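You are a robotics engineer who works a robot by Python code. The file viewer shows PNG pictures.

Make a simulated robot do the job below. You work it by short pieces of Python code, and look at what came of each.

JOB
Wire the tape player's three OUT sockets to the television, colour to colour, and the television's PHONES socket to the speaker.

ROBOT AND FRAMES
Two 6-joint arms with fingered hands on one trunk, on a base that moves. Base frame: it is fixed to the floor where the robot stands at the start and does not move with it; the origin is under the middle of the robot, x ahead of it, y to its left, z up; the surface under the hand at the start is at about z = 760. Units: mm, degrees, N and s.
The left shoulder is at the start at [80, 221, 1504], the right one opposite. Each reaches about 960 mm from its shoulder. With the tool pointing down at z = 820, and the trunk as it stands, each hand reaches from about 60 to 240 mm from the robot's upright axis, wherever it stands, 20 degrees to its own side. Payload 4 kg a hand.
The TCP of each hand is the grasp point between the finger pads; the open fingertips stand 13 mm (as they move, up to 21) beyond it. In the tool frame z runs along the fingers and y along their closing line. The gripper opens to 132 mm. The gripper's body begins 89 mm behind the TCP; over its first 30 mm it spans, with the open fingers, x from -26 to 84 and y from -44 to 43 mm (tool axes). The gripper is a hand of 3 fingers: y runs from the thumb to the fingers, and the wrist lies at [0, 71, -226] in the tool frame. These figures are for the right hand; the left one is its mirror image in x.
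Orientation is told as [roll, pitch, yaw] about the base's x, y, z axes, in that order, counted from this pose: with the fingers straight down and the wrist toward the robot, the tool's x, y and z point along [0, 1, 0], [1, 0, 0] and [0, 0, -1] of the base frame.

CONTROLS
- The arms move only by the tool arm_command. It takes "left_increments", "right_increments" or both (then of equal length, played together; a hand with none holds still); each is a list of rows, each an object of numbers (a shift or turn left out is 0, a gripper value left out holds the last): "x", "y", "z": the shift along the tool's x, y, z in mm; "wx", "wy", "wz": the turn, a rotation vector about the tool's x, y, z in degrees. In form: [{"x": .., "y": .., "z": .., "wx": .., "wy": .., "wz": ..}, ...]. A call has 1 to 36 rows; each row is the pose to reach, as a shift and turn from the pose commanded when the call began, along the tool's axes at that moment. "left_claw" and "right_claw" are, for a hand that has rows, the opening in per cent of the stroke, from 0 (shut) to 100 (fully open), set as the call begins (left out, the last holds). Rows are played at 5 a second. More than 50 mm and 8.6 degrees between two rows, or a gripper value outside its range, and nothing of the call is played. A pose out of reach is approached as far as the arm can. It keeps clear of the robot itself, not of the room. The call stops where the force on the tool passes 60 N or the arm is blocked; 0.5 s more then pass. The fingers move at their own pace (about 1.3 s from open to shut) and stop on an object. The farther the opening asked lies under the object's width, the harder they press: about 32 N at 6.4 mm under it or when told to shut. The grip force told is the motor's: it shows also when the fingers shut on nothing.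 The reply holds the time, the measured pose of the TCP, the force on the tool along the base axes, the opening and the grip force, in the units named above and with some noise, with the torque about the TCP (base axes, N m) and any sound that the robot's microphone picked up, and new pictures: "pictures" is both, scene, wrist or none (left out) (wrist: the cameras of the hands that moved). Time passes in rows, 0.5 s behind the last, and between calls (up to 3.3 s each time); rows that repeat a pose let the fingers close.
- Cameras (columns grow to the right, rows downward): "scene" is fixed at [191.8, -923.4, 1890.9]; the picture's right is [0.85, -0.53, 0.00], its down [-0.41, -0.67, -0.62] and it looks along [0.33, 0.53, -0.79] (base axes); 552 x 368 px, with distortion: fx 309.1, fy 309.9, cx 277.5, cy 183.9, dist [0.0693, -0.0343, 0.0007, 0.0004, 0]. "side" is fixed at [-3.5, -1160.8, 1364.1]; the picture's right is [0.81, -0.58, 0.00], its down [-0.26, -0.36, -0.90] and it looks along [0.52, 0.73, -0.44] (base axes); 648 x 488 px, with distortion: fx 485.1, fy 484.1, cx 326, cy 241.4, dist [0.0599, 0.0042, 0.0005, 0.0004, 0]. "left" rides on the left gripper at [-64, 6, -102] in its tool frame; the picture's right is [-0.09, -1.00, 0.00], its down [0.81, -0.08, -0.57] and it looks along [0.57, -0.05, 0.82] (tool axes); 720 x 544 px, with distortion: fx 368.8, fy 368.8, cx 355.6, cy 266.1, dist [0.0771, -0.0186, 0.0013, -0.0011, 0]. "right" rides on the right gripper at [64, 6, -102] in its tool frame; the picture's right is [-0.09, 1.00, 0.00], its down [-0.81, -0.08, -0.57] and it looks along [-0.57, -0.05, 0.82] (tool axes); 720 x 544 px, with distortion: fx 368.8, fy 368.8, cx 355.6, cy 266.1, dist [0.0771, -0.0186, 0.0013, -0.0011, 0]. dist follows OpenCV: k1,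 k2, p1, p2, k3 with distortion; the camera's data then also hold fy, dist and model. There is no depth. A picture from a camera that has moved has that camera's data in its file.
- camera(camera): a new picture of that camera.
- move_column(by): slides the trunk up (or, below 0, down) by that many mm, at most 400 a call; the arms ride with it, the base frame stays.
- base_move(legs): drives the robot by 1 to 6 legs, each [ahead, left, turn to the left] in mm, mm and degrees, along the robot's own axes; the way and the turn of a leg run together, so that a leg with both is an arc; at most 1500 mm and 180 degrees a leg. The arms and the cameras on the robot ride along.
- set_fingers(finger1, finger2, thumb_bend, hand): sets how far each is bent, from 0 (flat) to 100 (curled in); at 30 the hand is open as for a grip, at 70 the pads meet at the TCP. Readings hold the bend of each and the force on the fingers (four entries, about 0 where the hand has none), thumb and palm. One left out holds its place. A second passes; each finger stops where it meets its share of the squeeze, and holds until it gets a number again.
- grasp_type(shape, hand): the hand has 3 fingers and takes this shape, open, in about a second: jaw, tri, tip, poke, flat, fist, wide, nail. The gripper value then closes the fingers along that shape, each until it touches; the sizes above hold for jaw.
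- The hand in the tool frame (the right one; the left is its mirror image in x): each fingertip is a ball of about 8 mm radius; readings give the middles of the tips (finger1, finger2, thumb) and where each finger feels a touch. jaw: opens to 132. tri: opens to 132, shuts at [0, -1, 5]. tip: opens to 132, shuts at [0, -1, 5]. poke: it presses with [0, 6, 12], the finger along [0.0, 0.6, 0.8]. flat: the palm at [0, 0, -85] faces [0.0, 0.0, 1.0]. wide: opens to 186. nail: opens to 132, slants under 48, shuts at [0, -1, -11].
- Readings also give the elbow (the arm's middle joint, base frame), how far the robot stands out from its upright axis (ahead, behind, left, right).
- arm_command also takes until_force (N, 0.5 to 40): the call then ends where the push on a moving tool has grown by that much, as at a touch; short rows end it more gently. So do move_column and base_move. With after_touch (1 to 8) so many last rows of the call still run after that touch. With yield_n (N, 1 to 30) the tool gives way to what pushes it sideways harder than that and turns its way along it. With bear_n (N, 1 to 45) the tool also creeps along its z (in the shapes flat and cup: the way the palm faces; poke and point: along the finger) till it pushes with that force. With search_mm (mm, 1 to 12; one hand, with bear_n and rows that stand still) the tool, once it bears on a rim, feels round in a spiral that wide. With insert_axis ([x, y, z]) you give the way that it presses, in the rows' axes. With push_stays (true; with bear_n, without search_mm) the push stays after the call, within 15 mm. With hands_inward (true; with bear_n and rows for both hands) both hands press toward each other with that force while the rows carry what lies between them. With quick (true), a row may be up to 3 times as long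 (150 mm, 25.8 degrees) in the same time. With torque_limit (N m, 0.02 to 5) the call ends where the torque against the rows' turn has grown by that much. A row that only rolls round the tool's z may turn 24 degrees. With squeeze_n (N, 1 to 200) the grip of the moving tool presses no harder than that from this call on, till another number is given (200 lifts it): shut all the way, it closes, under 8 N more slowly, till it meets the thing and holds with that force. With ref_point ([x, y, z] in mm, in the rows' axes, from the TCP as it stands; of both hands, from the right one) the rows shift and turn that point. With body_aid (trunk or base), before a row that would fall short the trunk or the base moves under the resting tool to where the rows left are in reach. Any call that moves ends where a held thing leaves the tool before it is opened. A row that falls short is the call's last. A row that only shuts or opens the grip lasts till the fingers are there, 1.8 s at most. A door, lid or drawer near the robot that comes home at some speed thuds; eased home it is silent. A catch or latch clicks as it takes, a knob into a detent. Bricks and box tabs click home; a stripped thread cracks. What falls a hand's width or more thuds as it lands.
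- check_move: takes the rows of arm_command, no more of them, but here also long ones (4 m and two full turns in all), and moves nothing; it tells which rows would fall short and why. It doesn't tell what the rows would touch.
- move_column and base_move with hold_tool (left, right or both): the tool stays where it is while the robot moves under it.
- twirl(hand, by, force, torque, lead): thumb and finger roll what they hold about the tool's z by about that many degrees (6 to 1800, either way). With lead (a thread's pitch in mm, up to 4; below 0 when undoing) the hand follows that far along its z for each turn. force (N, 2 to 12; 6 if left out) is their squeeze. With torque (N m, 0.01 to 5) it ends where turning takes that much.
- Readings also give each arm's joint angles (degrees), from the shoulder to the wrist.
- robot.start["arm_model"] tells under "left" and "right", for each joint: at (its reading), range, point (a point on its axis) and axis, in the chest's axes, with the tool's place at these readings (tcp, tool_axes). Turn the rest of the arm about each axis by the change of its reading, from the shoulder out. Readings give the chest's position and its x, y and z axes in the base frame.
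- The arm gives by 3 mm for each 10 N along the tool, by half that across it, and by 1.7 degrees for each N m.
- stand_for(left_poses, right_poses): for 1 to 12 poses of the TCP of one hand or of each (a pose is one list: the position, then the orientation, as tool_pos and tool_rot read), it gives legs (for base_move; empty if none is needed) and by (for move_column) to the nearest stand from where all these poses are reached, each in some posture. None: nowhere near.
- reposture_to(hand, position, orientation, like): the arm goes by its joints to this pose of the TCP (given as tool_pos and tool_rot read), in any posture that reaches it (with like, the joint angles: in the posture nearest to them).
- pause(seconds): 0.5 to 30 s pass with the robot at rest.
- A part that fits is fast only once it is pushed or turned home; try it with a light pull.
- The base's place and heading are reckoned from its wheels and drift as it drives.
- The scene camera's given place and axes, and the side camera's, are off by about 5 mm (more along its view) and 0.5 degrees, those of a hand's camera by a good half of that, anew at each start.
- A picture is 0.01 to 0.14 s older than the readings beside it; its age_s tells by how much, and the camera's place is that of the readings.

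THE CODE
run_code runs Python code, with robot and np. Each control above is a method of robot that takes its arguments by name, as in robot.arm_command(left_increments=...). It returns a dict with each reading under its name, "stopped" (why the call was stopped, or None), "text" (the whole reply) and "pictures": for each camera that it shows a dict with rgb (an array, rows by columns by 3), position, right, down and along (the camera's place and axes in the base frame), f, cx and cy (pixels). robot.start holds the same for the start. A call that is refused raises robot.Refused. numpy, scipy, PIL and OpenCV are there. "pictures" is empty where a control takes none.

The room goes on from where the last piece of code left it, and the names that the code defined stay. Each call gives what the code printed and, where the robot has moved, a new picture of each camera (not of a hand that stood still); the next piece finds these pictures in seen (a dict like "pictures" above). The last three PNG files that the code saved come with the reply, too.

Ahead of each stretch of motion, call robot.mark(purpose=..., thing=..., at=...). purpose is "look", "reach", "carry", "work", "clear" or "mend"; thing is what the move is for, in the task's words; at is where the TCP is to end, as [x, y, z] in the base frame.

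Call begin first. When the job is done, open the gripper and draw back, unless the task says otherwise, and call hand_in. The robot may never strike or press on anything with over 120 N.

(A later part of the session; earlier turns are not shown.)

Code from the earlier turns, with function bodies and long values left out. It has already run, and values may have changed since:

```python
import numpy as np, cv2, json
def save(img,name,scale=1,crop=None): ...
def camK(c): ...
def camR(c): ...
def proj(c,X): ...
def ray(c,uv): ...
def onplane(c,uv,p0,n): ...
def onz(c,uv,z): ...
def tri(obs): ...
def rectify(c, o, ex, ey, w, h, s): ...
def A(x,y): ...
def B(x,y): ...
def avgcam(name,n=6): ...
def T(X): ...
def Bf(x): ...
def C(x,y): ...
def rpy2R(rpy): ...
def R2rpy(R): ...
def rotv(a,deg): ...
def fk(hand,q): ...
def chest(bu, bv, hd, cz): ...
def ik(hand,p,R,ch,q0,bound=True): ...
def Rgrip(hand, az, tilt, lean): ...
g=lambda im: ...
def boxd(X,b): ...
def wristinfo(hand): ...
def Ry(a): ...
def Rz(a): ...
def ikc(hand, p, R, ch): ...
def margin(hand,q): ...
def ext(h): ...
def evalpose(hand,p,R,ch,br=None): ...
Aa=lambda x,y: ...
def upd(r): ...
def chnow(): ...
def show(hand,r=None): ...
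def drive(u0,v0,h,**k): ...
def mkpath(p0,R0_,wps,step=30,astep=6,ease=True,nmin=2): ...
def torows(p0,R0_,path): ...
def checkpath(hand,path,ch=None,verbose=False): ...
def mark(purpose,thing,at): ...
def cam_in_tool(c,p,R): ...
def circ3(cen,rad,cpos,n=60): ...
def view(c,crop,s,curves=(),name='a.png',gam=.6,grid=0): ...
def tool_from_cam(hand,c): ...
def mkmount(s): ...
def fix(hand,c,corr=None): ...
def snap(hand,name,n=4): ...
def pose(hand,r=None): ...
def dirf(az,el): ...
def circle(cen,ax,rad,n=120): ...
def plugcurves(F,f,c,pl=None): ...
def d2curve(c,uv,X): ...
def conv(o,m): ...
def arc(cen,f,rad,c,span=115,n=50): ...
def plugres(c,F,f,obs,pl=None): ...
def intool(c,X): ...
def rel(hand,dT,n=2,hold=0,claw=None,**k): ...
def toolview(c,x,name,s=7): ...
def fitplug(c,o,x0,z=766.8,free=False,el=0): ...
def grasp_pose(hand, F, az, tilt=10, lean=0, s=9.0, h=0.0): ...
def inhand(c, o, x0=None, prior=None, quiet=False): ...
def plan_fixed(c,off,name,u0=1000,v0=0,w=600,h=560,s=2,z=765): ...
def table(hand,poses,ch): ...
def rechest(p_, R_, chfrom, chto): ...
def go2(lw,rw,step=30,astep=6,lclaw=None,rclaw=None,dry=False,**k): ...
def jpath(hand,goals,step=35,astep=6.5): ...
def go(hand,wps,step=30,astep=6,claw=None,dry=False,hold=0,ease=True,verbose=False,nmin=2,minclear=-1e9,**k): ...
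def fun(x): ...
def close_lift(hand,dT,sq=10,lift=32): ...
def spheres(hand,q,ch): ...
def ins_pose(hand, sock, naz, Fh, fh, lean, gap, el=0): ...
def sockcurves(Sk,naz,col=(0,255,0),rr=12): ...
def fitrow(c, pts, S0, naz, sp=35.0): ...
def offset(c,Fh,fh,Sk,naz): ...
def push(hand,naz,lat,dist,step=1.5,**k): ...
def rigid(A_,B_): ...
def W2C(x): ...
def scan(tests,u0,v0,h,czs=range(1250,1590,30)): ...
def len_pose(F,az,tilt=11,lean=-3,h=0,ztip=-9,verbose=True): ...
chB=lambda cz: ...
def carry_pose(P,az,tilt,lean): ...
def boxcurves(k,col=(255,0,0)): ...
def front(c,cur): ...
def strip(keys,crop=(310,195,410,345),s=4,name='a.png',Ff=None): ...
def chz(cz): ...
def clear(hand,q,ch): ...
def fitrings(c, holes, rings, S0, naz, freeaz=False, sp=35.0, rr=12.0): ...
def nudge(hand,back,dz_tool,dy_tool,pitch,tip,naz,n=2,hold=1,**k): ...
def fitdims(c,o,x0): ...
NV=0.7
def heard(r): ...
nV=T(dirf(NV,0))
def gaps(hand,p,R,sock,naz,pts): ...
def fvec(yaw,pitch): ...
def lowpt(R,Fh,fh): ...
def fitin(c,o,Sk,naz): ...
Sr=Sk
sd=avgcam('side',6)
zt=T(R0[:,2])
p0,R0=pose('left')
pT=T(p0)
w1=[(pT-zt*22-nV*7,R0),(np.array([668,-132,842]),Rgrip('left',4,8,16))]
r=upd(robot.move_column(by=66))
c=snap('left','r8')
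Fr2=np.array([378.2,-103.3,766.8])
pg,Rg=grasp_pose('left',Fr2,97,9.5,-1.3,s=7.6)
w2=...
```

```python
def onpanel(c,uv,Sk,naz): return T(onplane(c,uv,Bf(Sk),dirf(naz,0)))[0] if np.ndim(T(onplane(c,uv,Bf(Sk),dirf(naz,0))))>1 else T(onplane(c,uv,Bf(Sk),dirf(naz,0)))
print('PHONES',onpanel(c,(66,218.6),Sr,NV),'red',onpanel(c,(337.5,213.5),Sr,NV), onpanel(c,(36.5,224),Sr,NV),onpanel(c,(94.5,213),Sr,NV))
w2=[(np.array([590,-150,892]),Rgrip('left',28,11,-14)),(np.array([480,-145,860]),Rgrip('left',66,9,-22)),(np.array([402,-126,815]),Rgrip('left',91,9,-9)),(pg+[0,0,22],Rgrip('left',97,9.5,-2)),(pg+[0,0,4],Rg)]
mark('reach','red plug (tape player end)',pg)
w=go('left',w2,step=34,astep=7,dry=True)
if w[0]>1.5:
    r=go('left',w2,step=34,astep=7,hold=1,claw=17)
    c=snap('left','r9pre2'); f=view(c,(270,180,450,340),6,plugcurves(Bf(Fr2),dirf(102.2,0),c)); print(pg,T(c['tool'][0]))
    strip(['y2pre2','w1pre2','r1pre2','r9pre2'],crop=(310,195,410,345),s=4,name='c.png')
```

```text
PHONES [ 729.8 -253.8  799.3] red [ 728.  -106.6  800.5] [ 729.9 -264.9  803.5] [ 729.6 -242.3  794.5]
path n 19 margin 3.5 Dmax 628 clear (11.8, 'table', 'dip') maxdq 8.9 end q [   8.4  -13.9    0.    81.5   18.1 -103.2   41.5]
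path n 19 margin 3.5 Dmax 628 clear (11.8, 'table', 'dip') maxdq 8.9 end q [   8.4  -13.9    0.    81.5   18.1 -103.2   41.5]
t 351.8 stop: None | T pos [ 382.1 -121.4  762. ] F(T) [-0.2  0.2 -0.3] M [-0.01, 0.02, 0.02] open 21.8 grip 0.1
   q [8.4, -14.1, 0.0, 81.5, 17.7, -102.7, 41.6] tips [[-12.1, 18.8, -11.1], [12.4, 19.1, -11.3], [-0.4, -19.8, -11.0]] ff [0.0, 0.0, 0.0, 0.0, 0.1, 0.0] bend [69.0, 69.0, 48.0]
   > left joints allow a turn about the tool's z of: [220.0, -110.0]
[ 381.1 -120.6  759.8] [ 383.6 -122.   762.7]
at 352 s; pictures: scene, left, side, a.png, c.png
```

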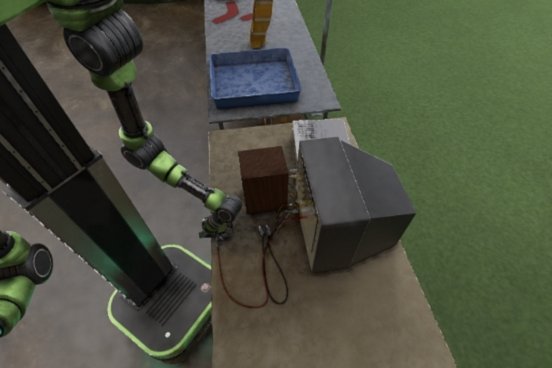

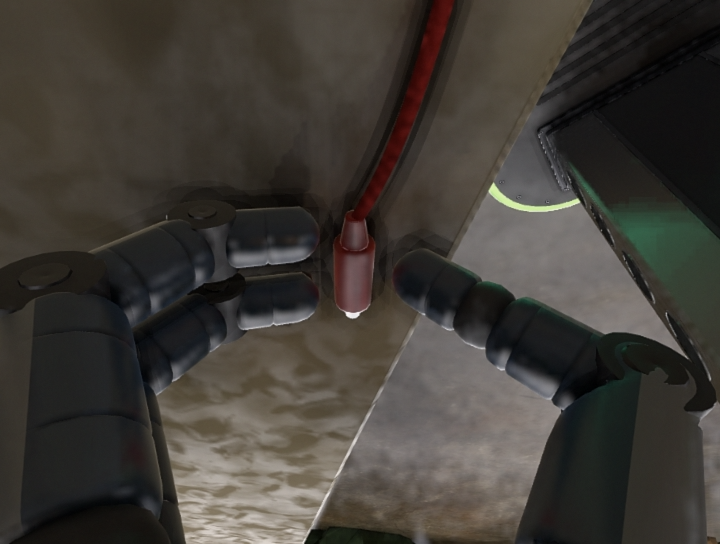

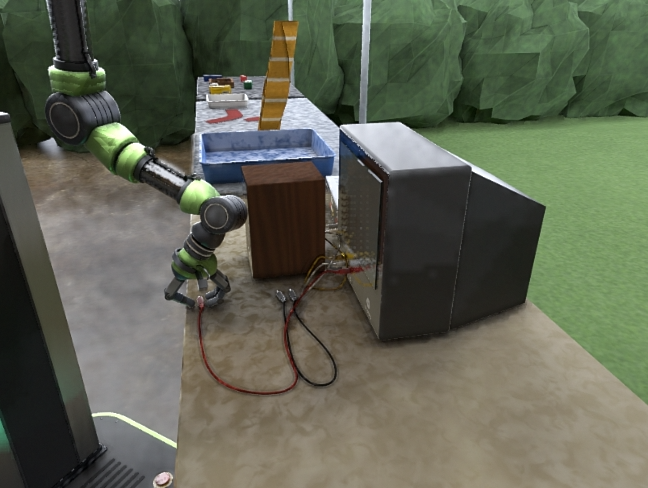

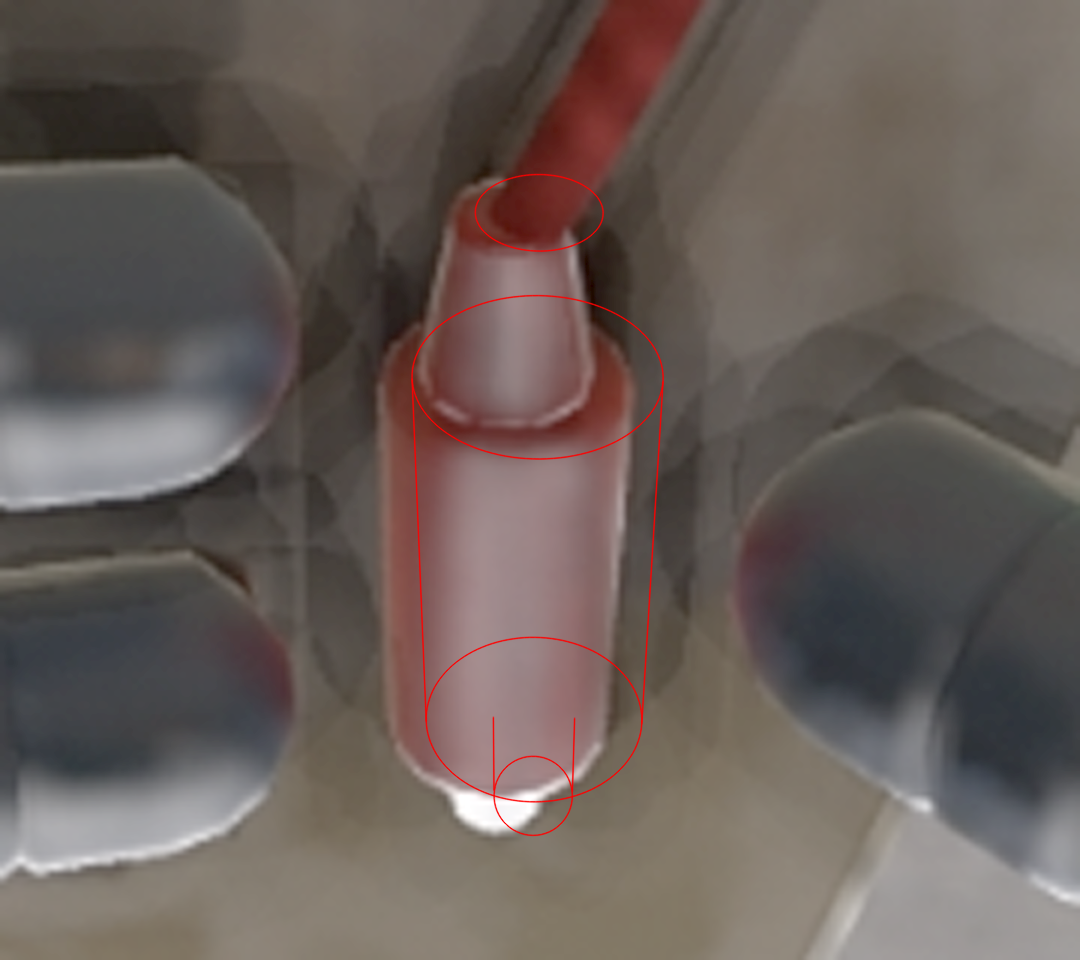

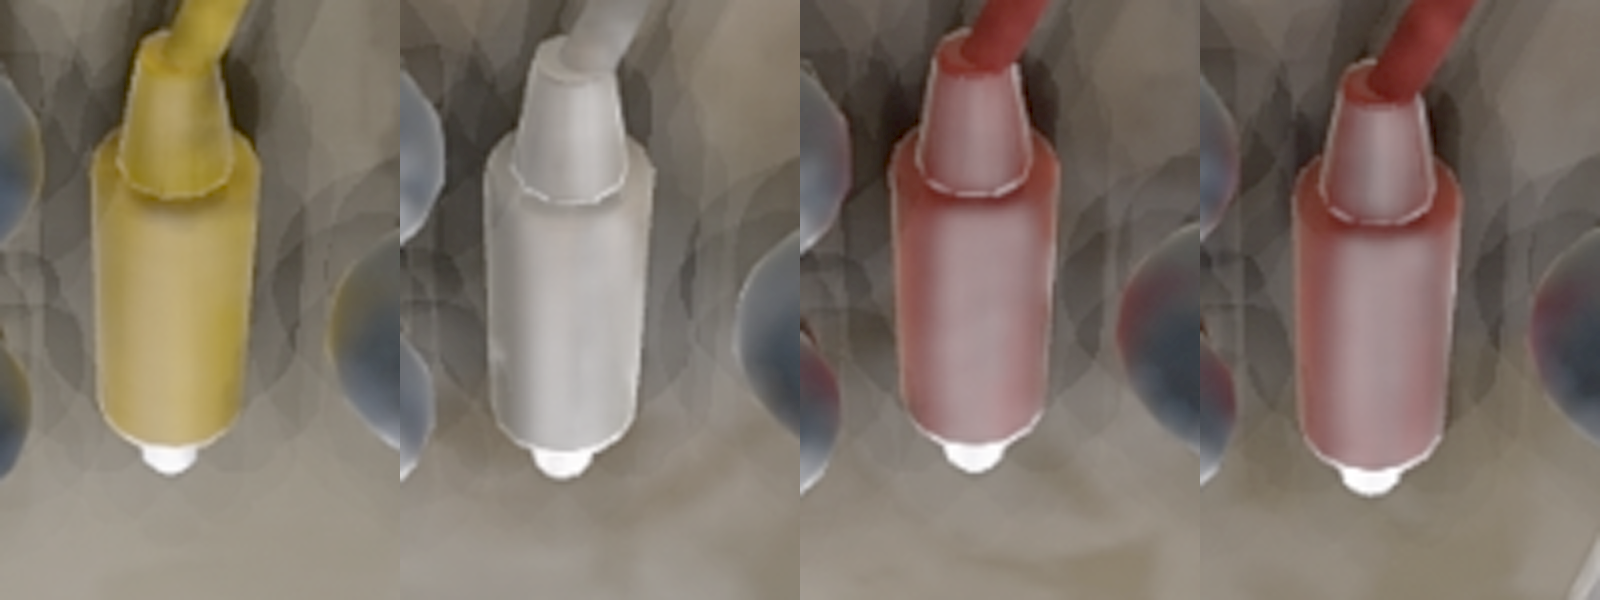

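```python
dT=T(dirf(102,0))*1.7+[0,0,-2.8]
r=close_lift('left',dT,sq=10)
mark('carry','red plug behind the speaker to the tape player',[722,178,798])
r=rel('left',[6,-4,24],n=3,hold=1)
c=snap('left','r9lift'); f=view(c,(300,190,420,340),7)
strip(['w1lift','w_lift2','r1lift','r9lift'],crop=(310,195,410,345),s=4,name='c.png')
wpsA=[(np.array([440,-160,825]),Rgrip('left',92,6,-16)),(np.array([560,-190,895]),Rgrip('left',98,3,-35)),(np.array([660,-130,985]),Rgrip('left',114,2,-51)),(np.array([692,-75,1042]),Rgrip('left',124,2,-55))]
go('left',wpsA,step=34,astep=7,dry=True,verbose=True)
```

```text
t 353.0 stop: None | T pos [ 382.9 -119.7  759.5] F(T) [ 0.3 -0.2  1.4] M [-0.04, 0.05, -0.02] open 23.1 grip 0.0
   q [8.8, -13.9, 0.0, 80.9, 17.5, -102.3, 41.1] tips [[-12.1, 18.8, -11.1], [12.4, 19.1, -11.3], [0.5, -19.8, -12.2]] ff [0.0, 0.0, 0.0, 0.1, 1.7, 0.0] bend [69.0, 69.0, 48.0]
   > left_mean force: [-0.38, -0.04, 2.9]
   > left_touch: [-, -, [-5.1, -19.9, -2.3]]
   > right_mean force: [0.06, 0.24, 0.34]
   > left joints allow a turn about the tool's z of: [220.0, -60.0]
t 354.8 stop: None | T pos [ 382.8 -118.7  758.5] F(T) [ 1.2 -0.2  3. ] M [-0.03, -0.03, 0.0] open 6.9 grip 9.9
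   q [8.8, -13.9, 0.0, 80.7, 17.5, -102.1, 41.0] tips [[-11.7, 10.6, -10.3], [12.5, 10.8, -10.8], [0.4, -12.2, -13.5]] ff [4.7, 4.2, 0.1, 0.0, 9.2, 0.0] bend [73.0, 73.0, 55.0]
   > left_mean force: [0.07, -0.38, 1.88]
   > left_touch: [[-10.3, 4.6, -9.4], [10.3, 5.4, -7.0], [0.4, -6.0, -10.3]]
   > right_mean force: [-0.1, 0.29, -0.13]
   > left joints allow a turn about the tool's z of: [220.0, -60.0]
t 356.0 stop: None | T pos [ 387.5 -121.9  782.4] F(T) [-0.4  0.8  0.3] M [-0.01, -0.04, 0.02] open 6.9 grip 10.2
   q [8.8, -14.8, 0.0, 85.8, 17.8, -106.2, 42.4] tips [[-11.7, 10.6, -10.3], [12.5, 10.8, -10.8], [0.4, -12.2, -13.5]] ff [4.3, 4.2, 0.0, 0.0, 8.0, 0.0] bend [73.0, 73.0, 55.0]
   > left_touch: [[-11.0, 5.3, -8.9], [10.0, 5.0, -6.3], [0.3, -6.1, -10.4]]
   > left joints allow a turn about the tool's z of: [40.0, -60.0]
0 [ 397.7 -131.3  791.3] [   6.7  -14.6    0.    87.5   17.4 -105.1   43.4] 571 (41.4, 'table', 'dip')
1 [ 418.4 -147.2  808.6] [   3.7  -15.2    0.    91.9   15.3 -103.3   44.3] 553 (57.0, 'table', 'thumbdip')
2 [ 440.2 -160.1  825.2] [   1.7  -15.6    0.    95.6   12.4 -101.3   44.2] 538 (69.9, 'table', 'thumbdip')
3 [ 464.9 -172.1  840.7] [   0.9  -14.2    0.    97.1   10.6 -100.5   46.2] 532 (82.6, 'table', 'thumbdip')
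4 [ 492.6 -183.7  855.5] [  0.7 -12.4   0.   97.8   8.5 -99.5  47.6] 529 (94.5, 'table', 'thumbdip')
5 [ 520.8 -191.8  870.1] [  1.  -10.6   0.   98.3   6.1 -98.3  48.4] 527 (106.2, 'table', 'thumbdip')
6 [ 546.9 -193.3  885.5] [  1.9  -9.5   0.   99.3   3.7 -96.9  48.4] 523 (118.6, 'table', 'thumbdip')
7 [ 568.9 -186.   902.2] [  3.3  -9.2   0.  101.    1.2 -96.1  48.8] 515 (125.7, 'tv', 'dip')
8 [ 591.  -174.9  920.1] [  5.   -8.3   0.  102.3  -1.3 -96.2  50.2] 509 (105.2, 'tv', 'dip')
9 [ 613.3 -162.1  939. ] [  6.9  -7.2   0.  103.5  -3.8 -96.2  51.3] 504 (84.5, 'tv', 'dip')
10 [ 634.7 -148.4  958.5] [  8.7  -6.1   0.  104.6  -6.3 -96.2  52.4] 499 (64.8, 'tv', 'dip')
11 [ 654.1 -134.6  978.3] [ 10.3  -5.    0.  105.6  -8.8 -96.1  53.5] 494 (47.2, 'tv', 'dip')
12 [ 670.1 -119.7  998.2] [ 12.2  -3.5   0.  106.6 -10.6 -97.4  54.6] 490 (32.1, 'tv', 'dip')
13 [ 682.   -99.7 1018.8] [ 14.5  -2.2   0.  108.1 -12.  -99.6  55.2] 483 (20.5, 'tv', 'dip')
14 [ 689.1  -82.9 1034.6] [  16.4   -1.4    0.   109.4  -13.1 -101.2   55.4] 477 (13.7, 'tv', 'dip')
15 [ 692.  -75. 1042.] [  17.2   -1.     0.   110.   -13.6 -101.9   55.5] 474 (11.0, 'tv', 'dip')
path n 16 margin 9.9 Dmax 571 clear (11.0, 'tv', 'dip') maxdq 4.4 end q [  17.2   -1.     0.   110.   -13.6 -101.9   55.5]
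at 356 s; pictures: scene, left, side, a.png, c.png
```

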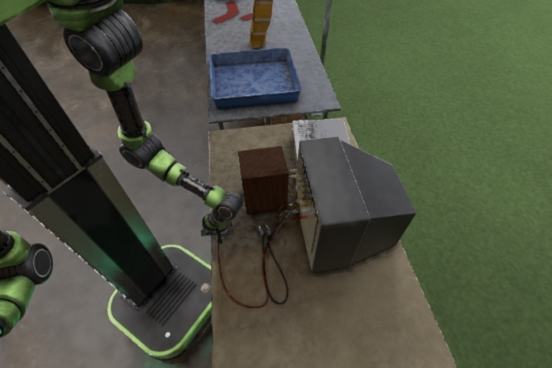

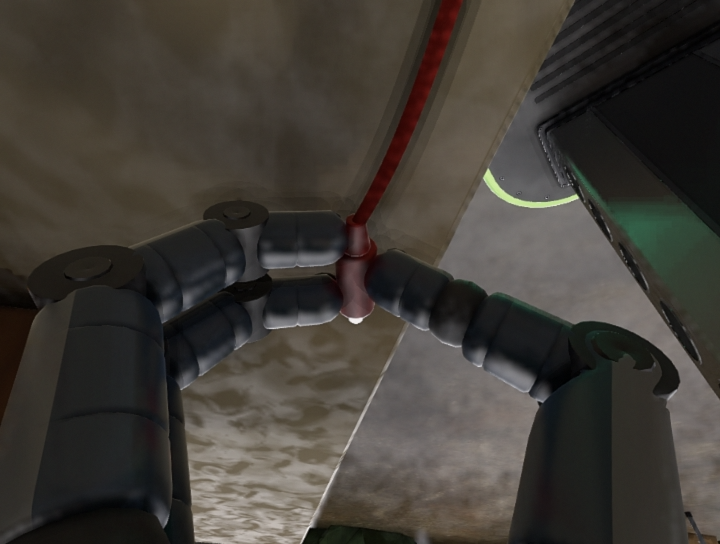

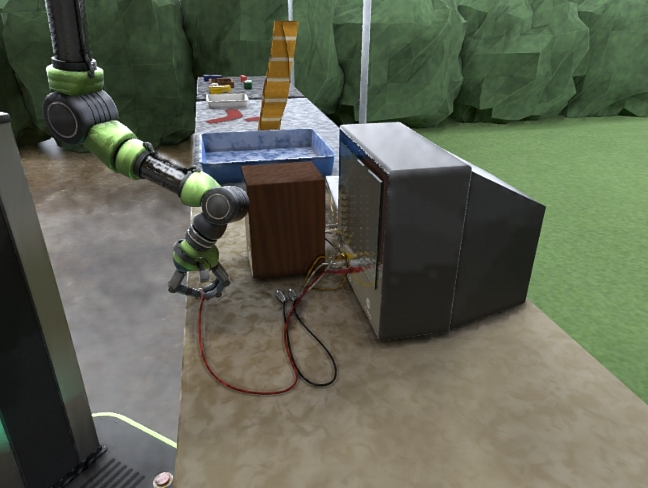

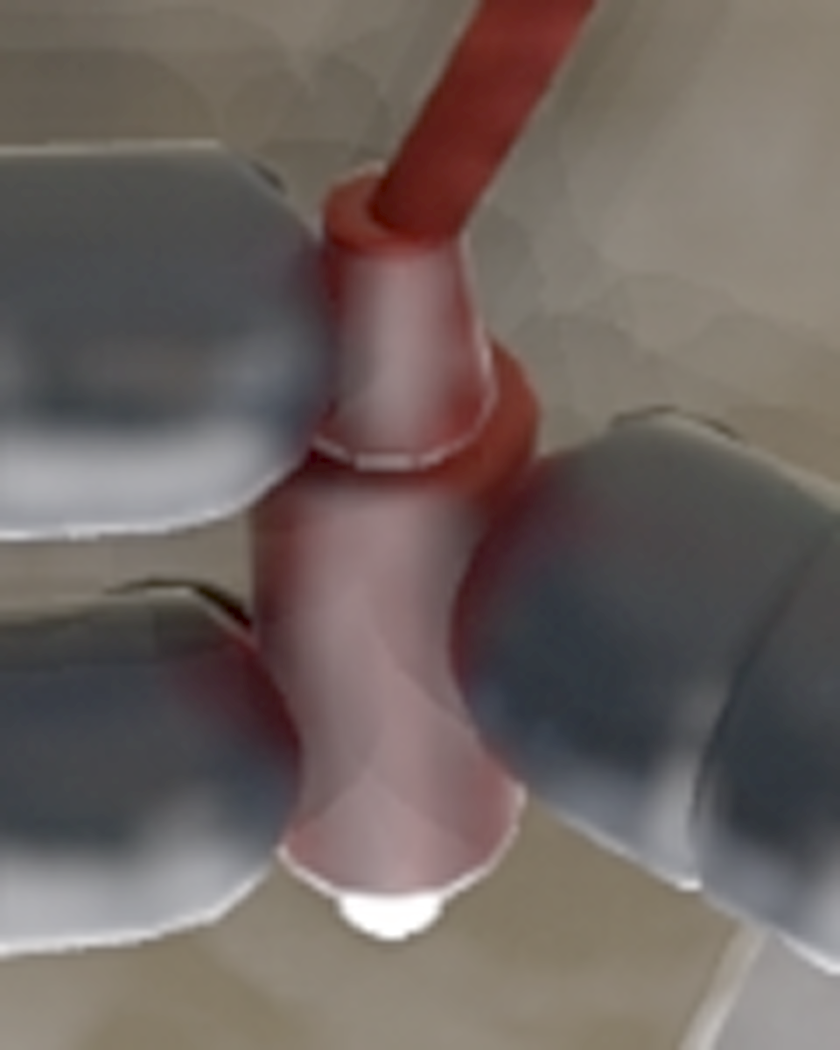

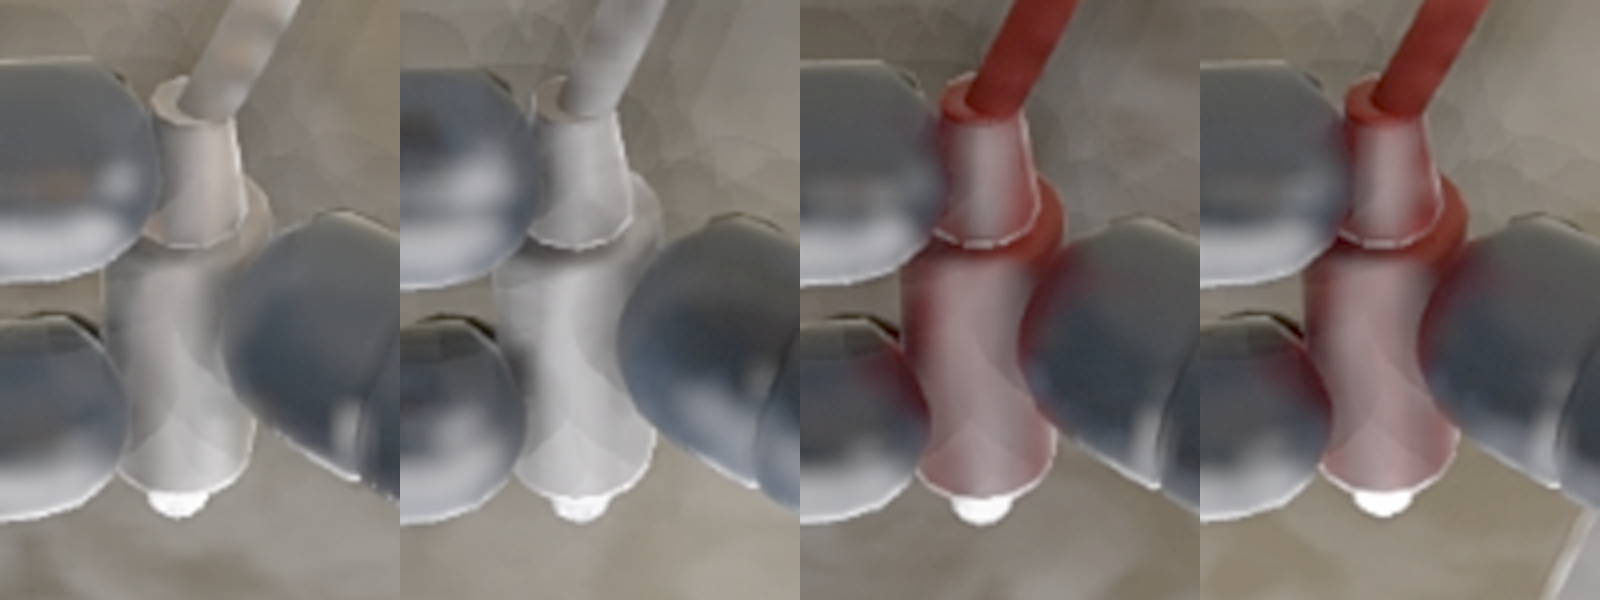

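```python
r=go('left',wpsA,step=32,astep=7,minclear=8); print(heard(r))
c=snap('left','rg1',2); strip(['r9lift','rg1'],crop=(310,195,410,345),s=4,name='c.png')
sd=avgcam('side',3); view(sd,(170,100,420,420),4,name='a.png',gam=.8)
sc=avgcam('scene',3); view(sc,(190,110,360,330),5,name='b.png',gam=.7)
```

```text
path n 17 margin 9.9 Dmax 571 clear (11.0, 'tv', 'dip') maxdq 4.2 end q [  17.2   -1.     0.   110.   -13.6 -101.9   55.5]
t 359.9 stop: None | T pos [ 693.9  -75.4 1041.8] F(T) [-0.8  0.8 -0.4] M [-0.04, 0.01, 0.0] open 6.8 grip 9.6
   q [17.8, -1.5, 0.0, 111.1, -13.5, -102.1, 54.7] tips [[-11.7, 10.6, -10.3], [12.5, 10.8, -10.8], [-0.3, -12.3, -12.0]] ff [3.6, 4.4, 0.1, 0.1, 7.6, 0.0] bend [73.0, 73.0, 55.0]
   > left_touch: [[-8.2, 5.3, -7.8], [8.5, 4.6, -5.3], [-0.6, -6.0, -10.1]]
   > left joints allow a turn about the tool's z of: [30.0, -110.0]
[]
at 362 s; pictures: scene, left, side, c.png, a.png, b.png
```

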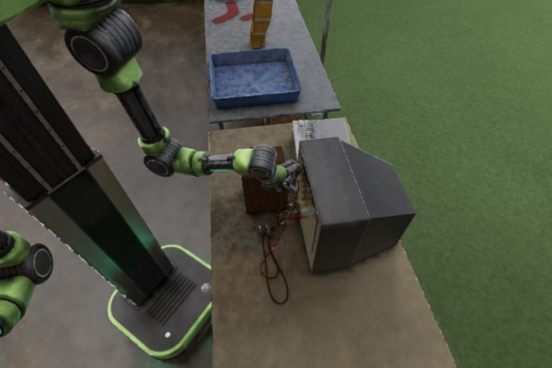

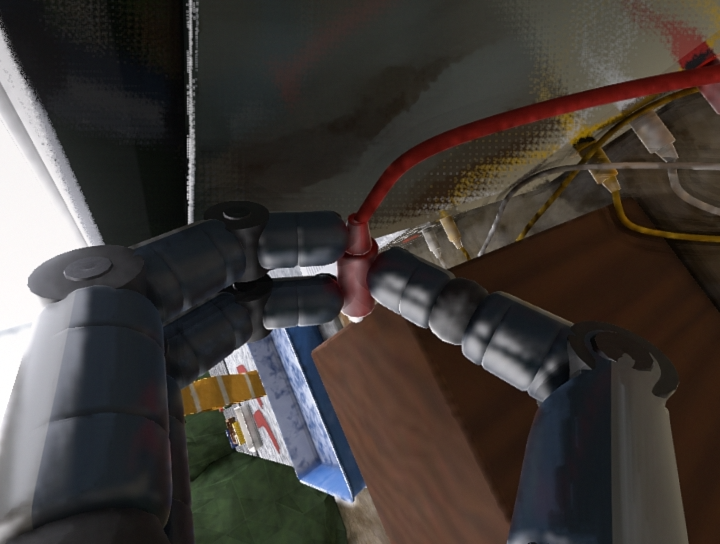

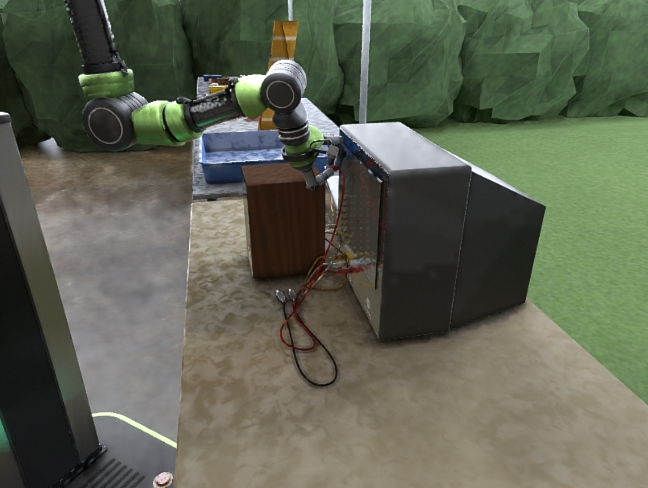

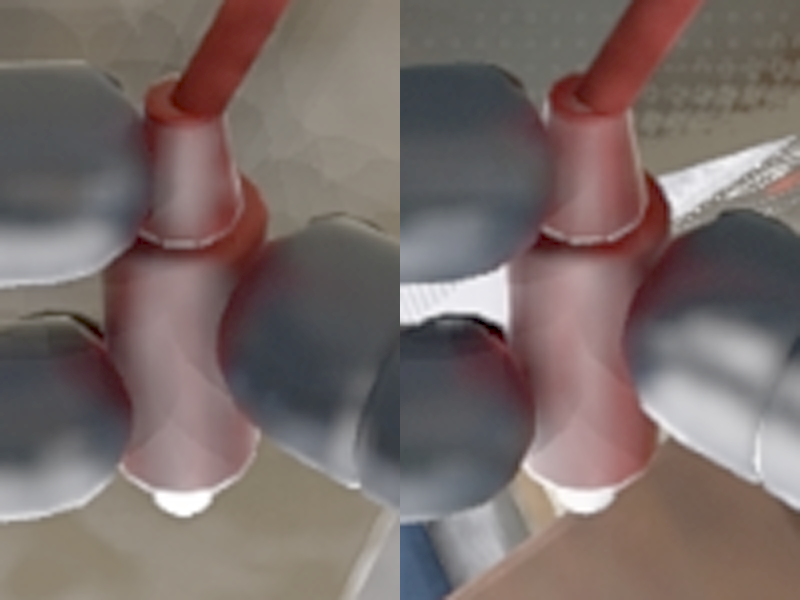

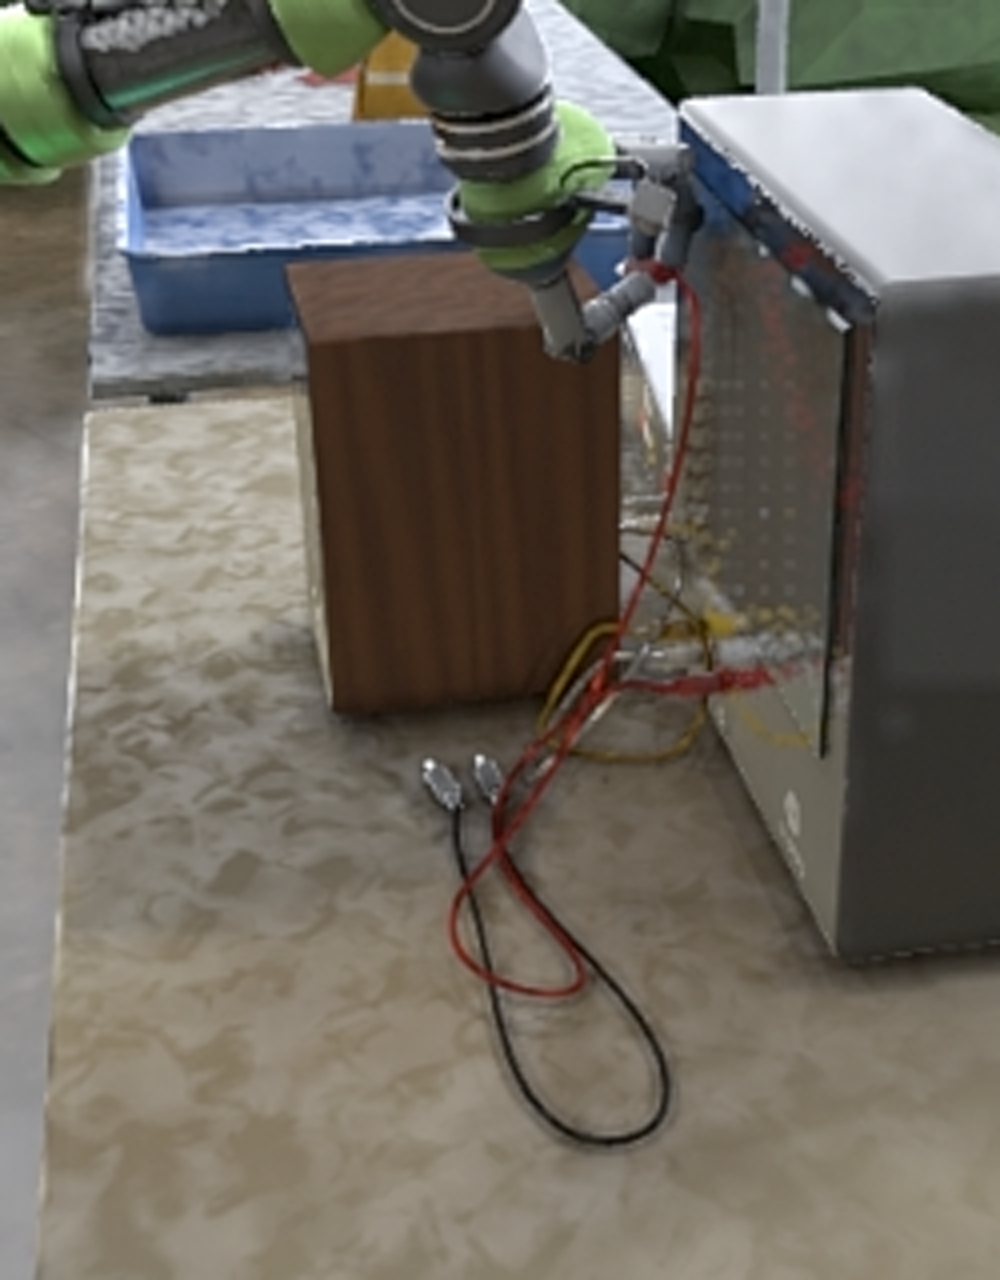

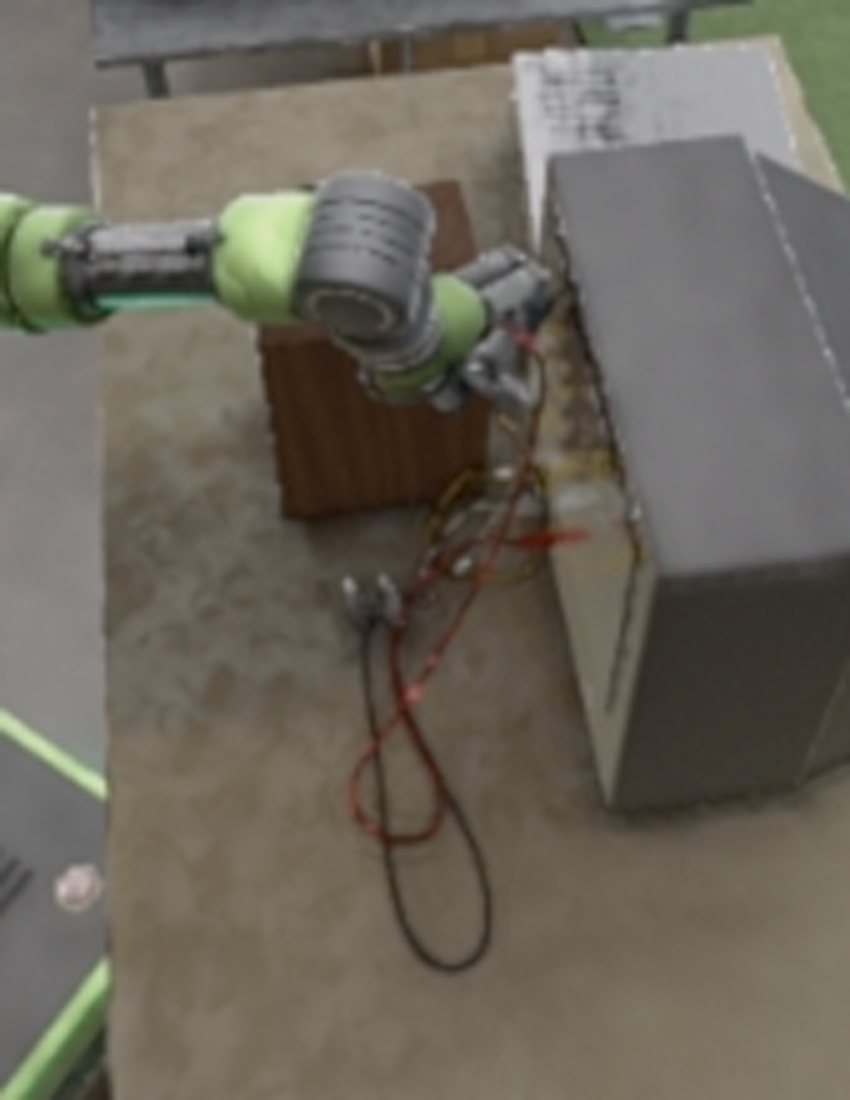

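```python
wpsB=[(np.array([693,0,1041]),Rgrip('left',124,2,-55)),(np.array([696,70,1041]),Rgrip('left',120,2,-55)),(np.array([712,130,1038]),Rgrip('left',100,2,-53)),(np.array([718,172,1015]),Rgrip('left',75,2,-48))]
r=go('left',wpsB,step=26,astep=6,minclear=5); print(heard(r))
c=snap('left','rg2',2); strip(['r9lift','rg1','rg2'],crop=(310,195,410,345),s=4,name='c.png')
sd=avgcam('side',3); view(sd,(170,100,420,420),4,name='a.png',gam=.8)
sc=avgcam('scene',3); view(sc,(190,110,360,330),5,name='b.png',gam=.7)
```

```text
path n 16 margin 13.6 Dmax 519 clear (9.7, 'tv', 'dip') maxdq 10.1 end q [ 71.2   5.9   0.  100.2   4.6 -99.4 -42.9]
t 367.2 stop: None | T pos [ 717.8  174.1 1015.4] F(T) [ 0.7 -0.8  0.6] M [-0.01, 0.02, 0.01] open 6.3 grip 10.8
   q [71.7, 6.2, 0.0, 100.4, 4.5, -100.1, -43.4] tips [[-11.7, 10.6, -10.3], [11.6, 9.6, -10.9], [-0.3, -12.3, -12.0]] ff [3.4, 5.4, 0.0, 0.1, 7.8, 0.0] bend [73.0, 73.0, 55.0]
   > left_touch: [[-8.8, 5.3, -6.5], [7.2, 4.5, -5.2], [-0.6, -5.2, -10.1]]
   > left joints allow a turn about the tool's z of: [110.0, -220.0]
[]
at 367 s; pictures: scene, left, side, c.png, a.png, b.png
```

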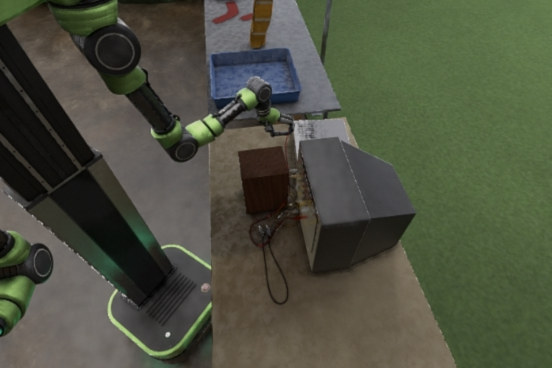

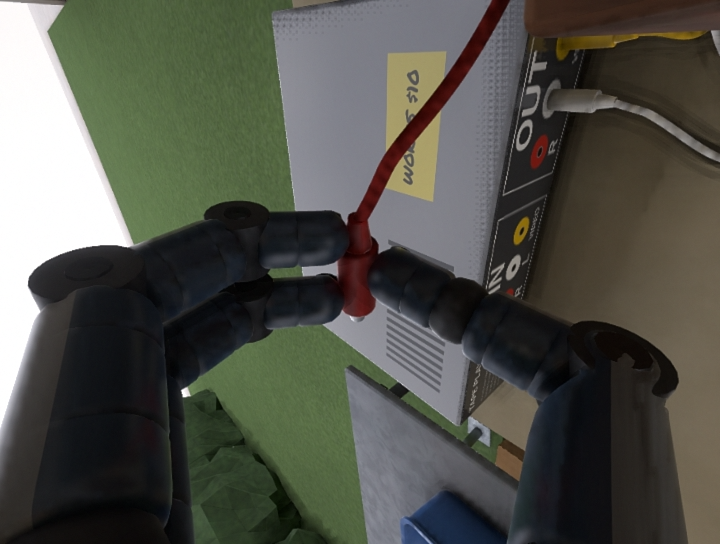

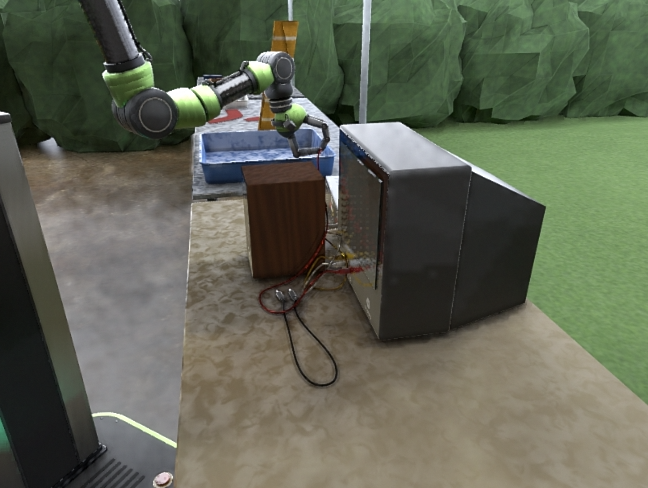

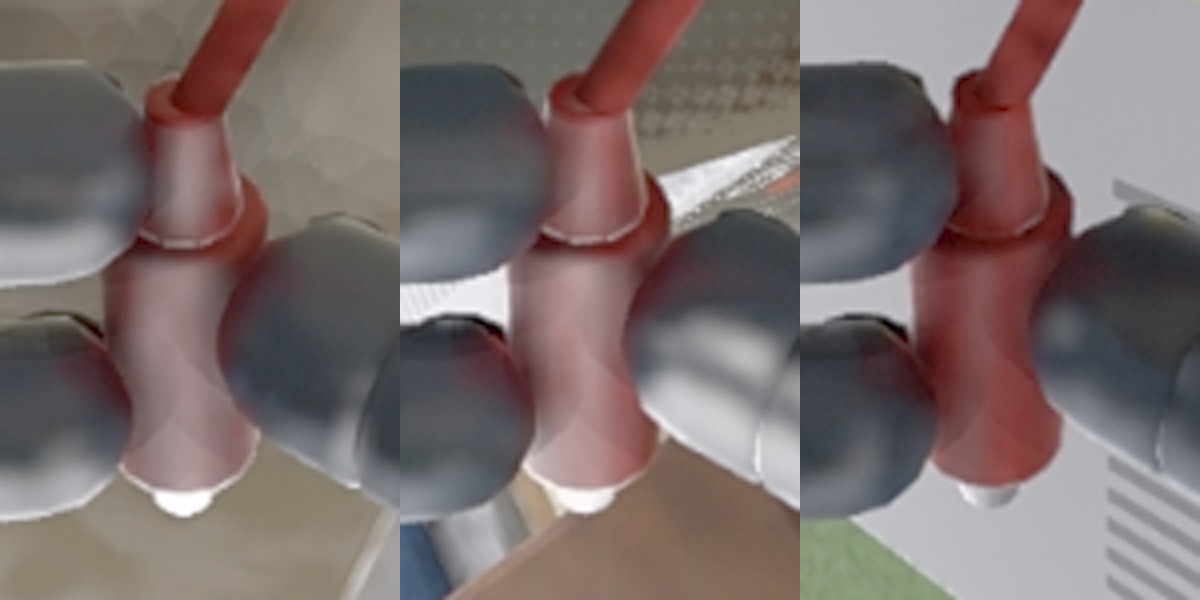

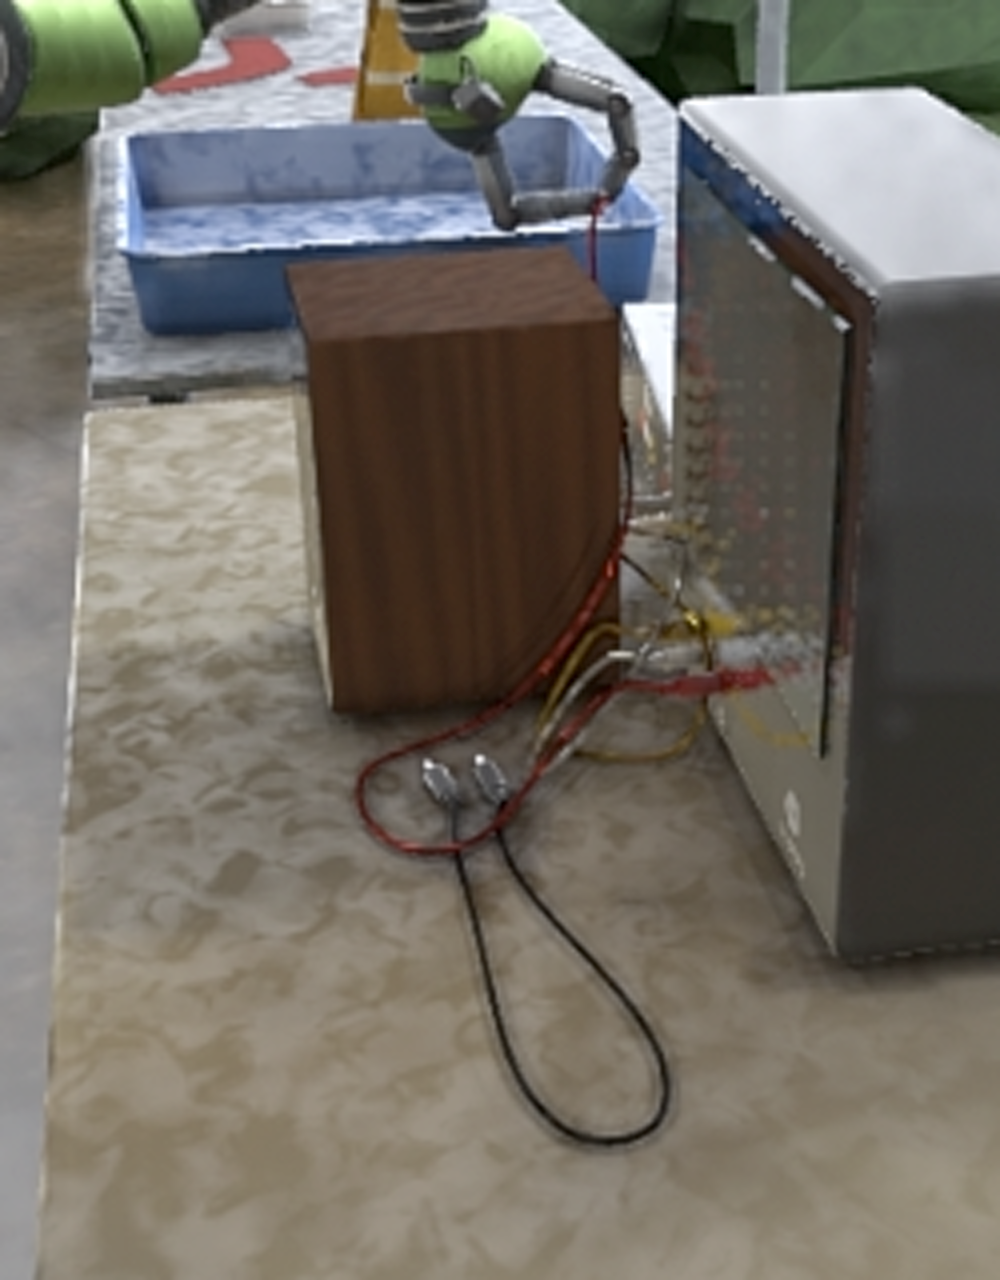

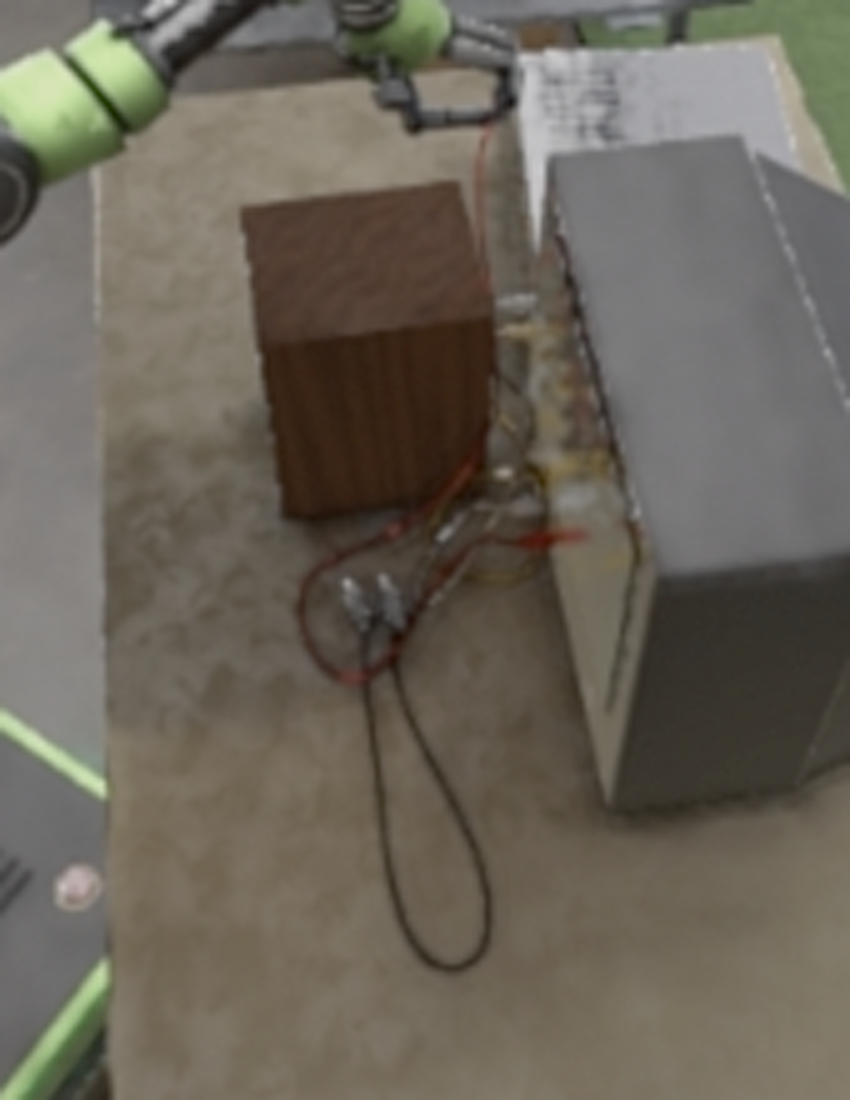

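```python
wpsC=[(np.array([716,250,1015]),Rgrip('left',80,-4,-48)),(np.array([712,335,1015]),Rgrip('left',84,-8,-47))]
r=go('left',wpsC,step=24,astep=6,minclear=5); print(heard(r))
c=snap('left','rg3',2); strip(['r9lift','rg2','rg3'],crop=(310,195,410,345),s=4,name='c.png')
sd=avgcam('side',3); view(sd,(220,200,400,400),5,name='a.png',gam=.8)
sc=avgcam('scene',3); view(sc,(220,160,340,310),7,name='b.png',gam=.7)
```

```text
path n 9 margin 13.9 Dmax 616 clear (64.0, 'spk', 'thumbdip') maxdq 3.9 end q [  88.4   24.4    0.    74.8    9.1 -100.1  -57.5]
t 369.5 stop: None | T pos [ 711.5  335.8 1011.9] F(T) [-0.4  0.1  0. ] M [-0.01, -0.0, -0.01] open 6.6 grip 10.4
   q [88.9, 24.6, 0.0, 74.2, 9.5, -99.9, -58.1] tips [[-11.7, 10.6, -10.3], [11.6, 9.6, -10.9], [-0.3, -12.3, -12.0]] ff [3.4, 5.6, 0.0, 0.0, 8.2, 0.0] bend [73.0, 73.0, 55.0]
   > left_touch: [[-9.6, 5.1, -8.3], [8.1, 5.2, -4.9], [0.2, -6.3, -10.5]]
   > left joints allow a turn about the tool's z of: [110.0, -240.0]
[]
at 370 s; pictures: scene, left, side, c.png, a.png, b.png
```

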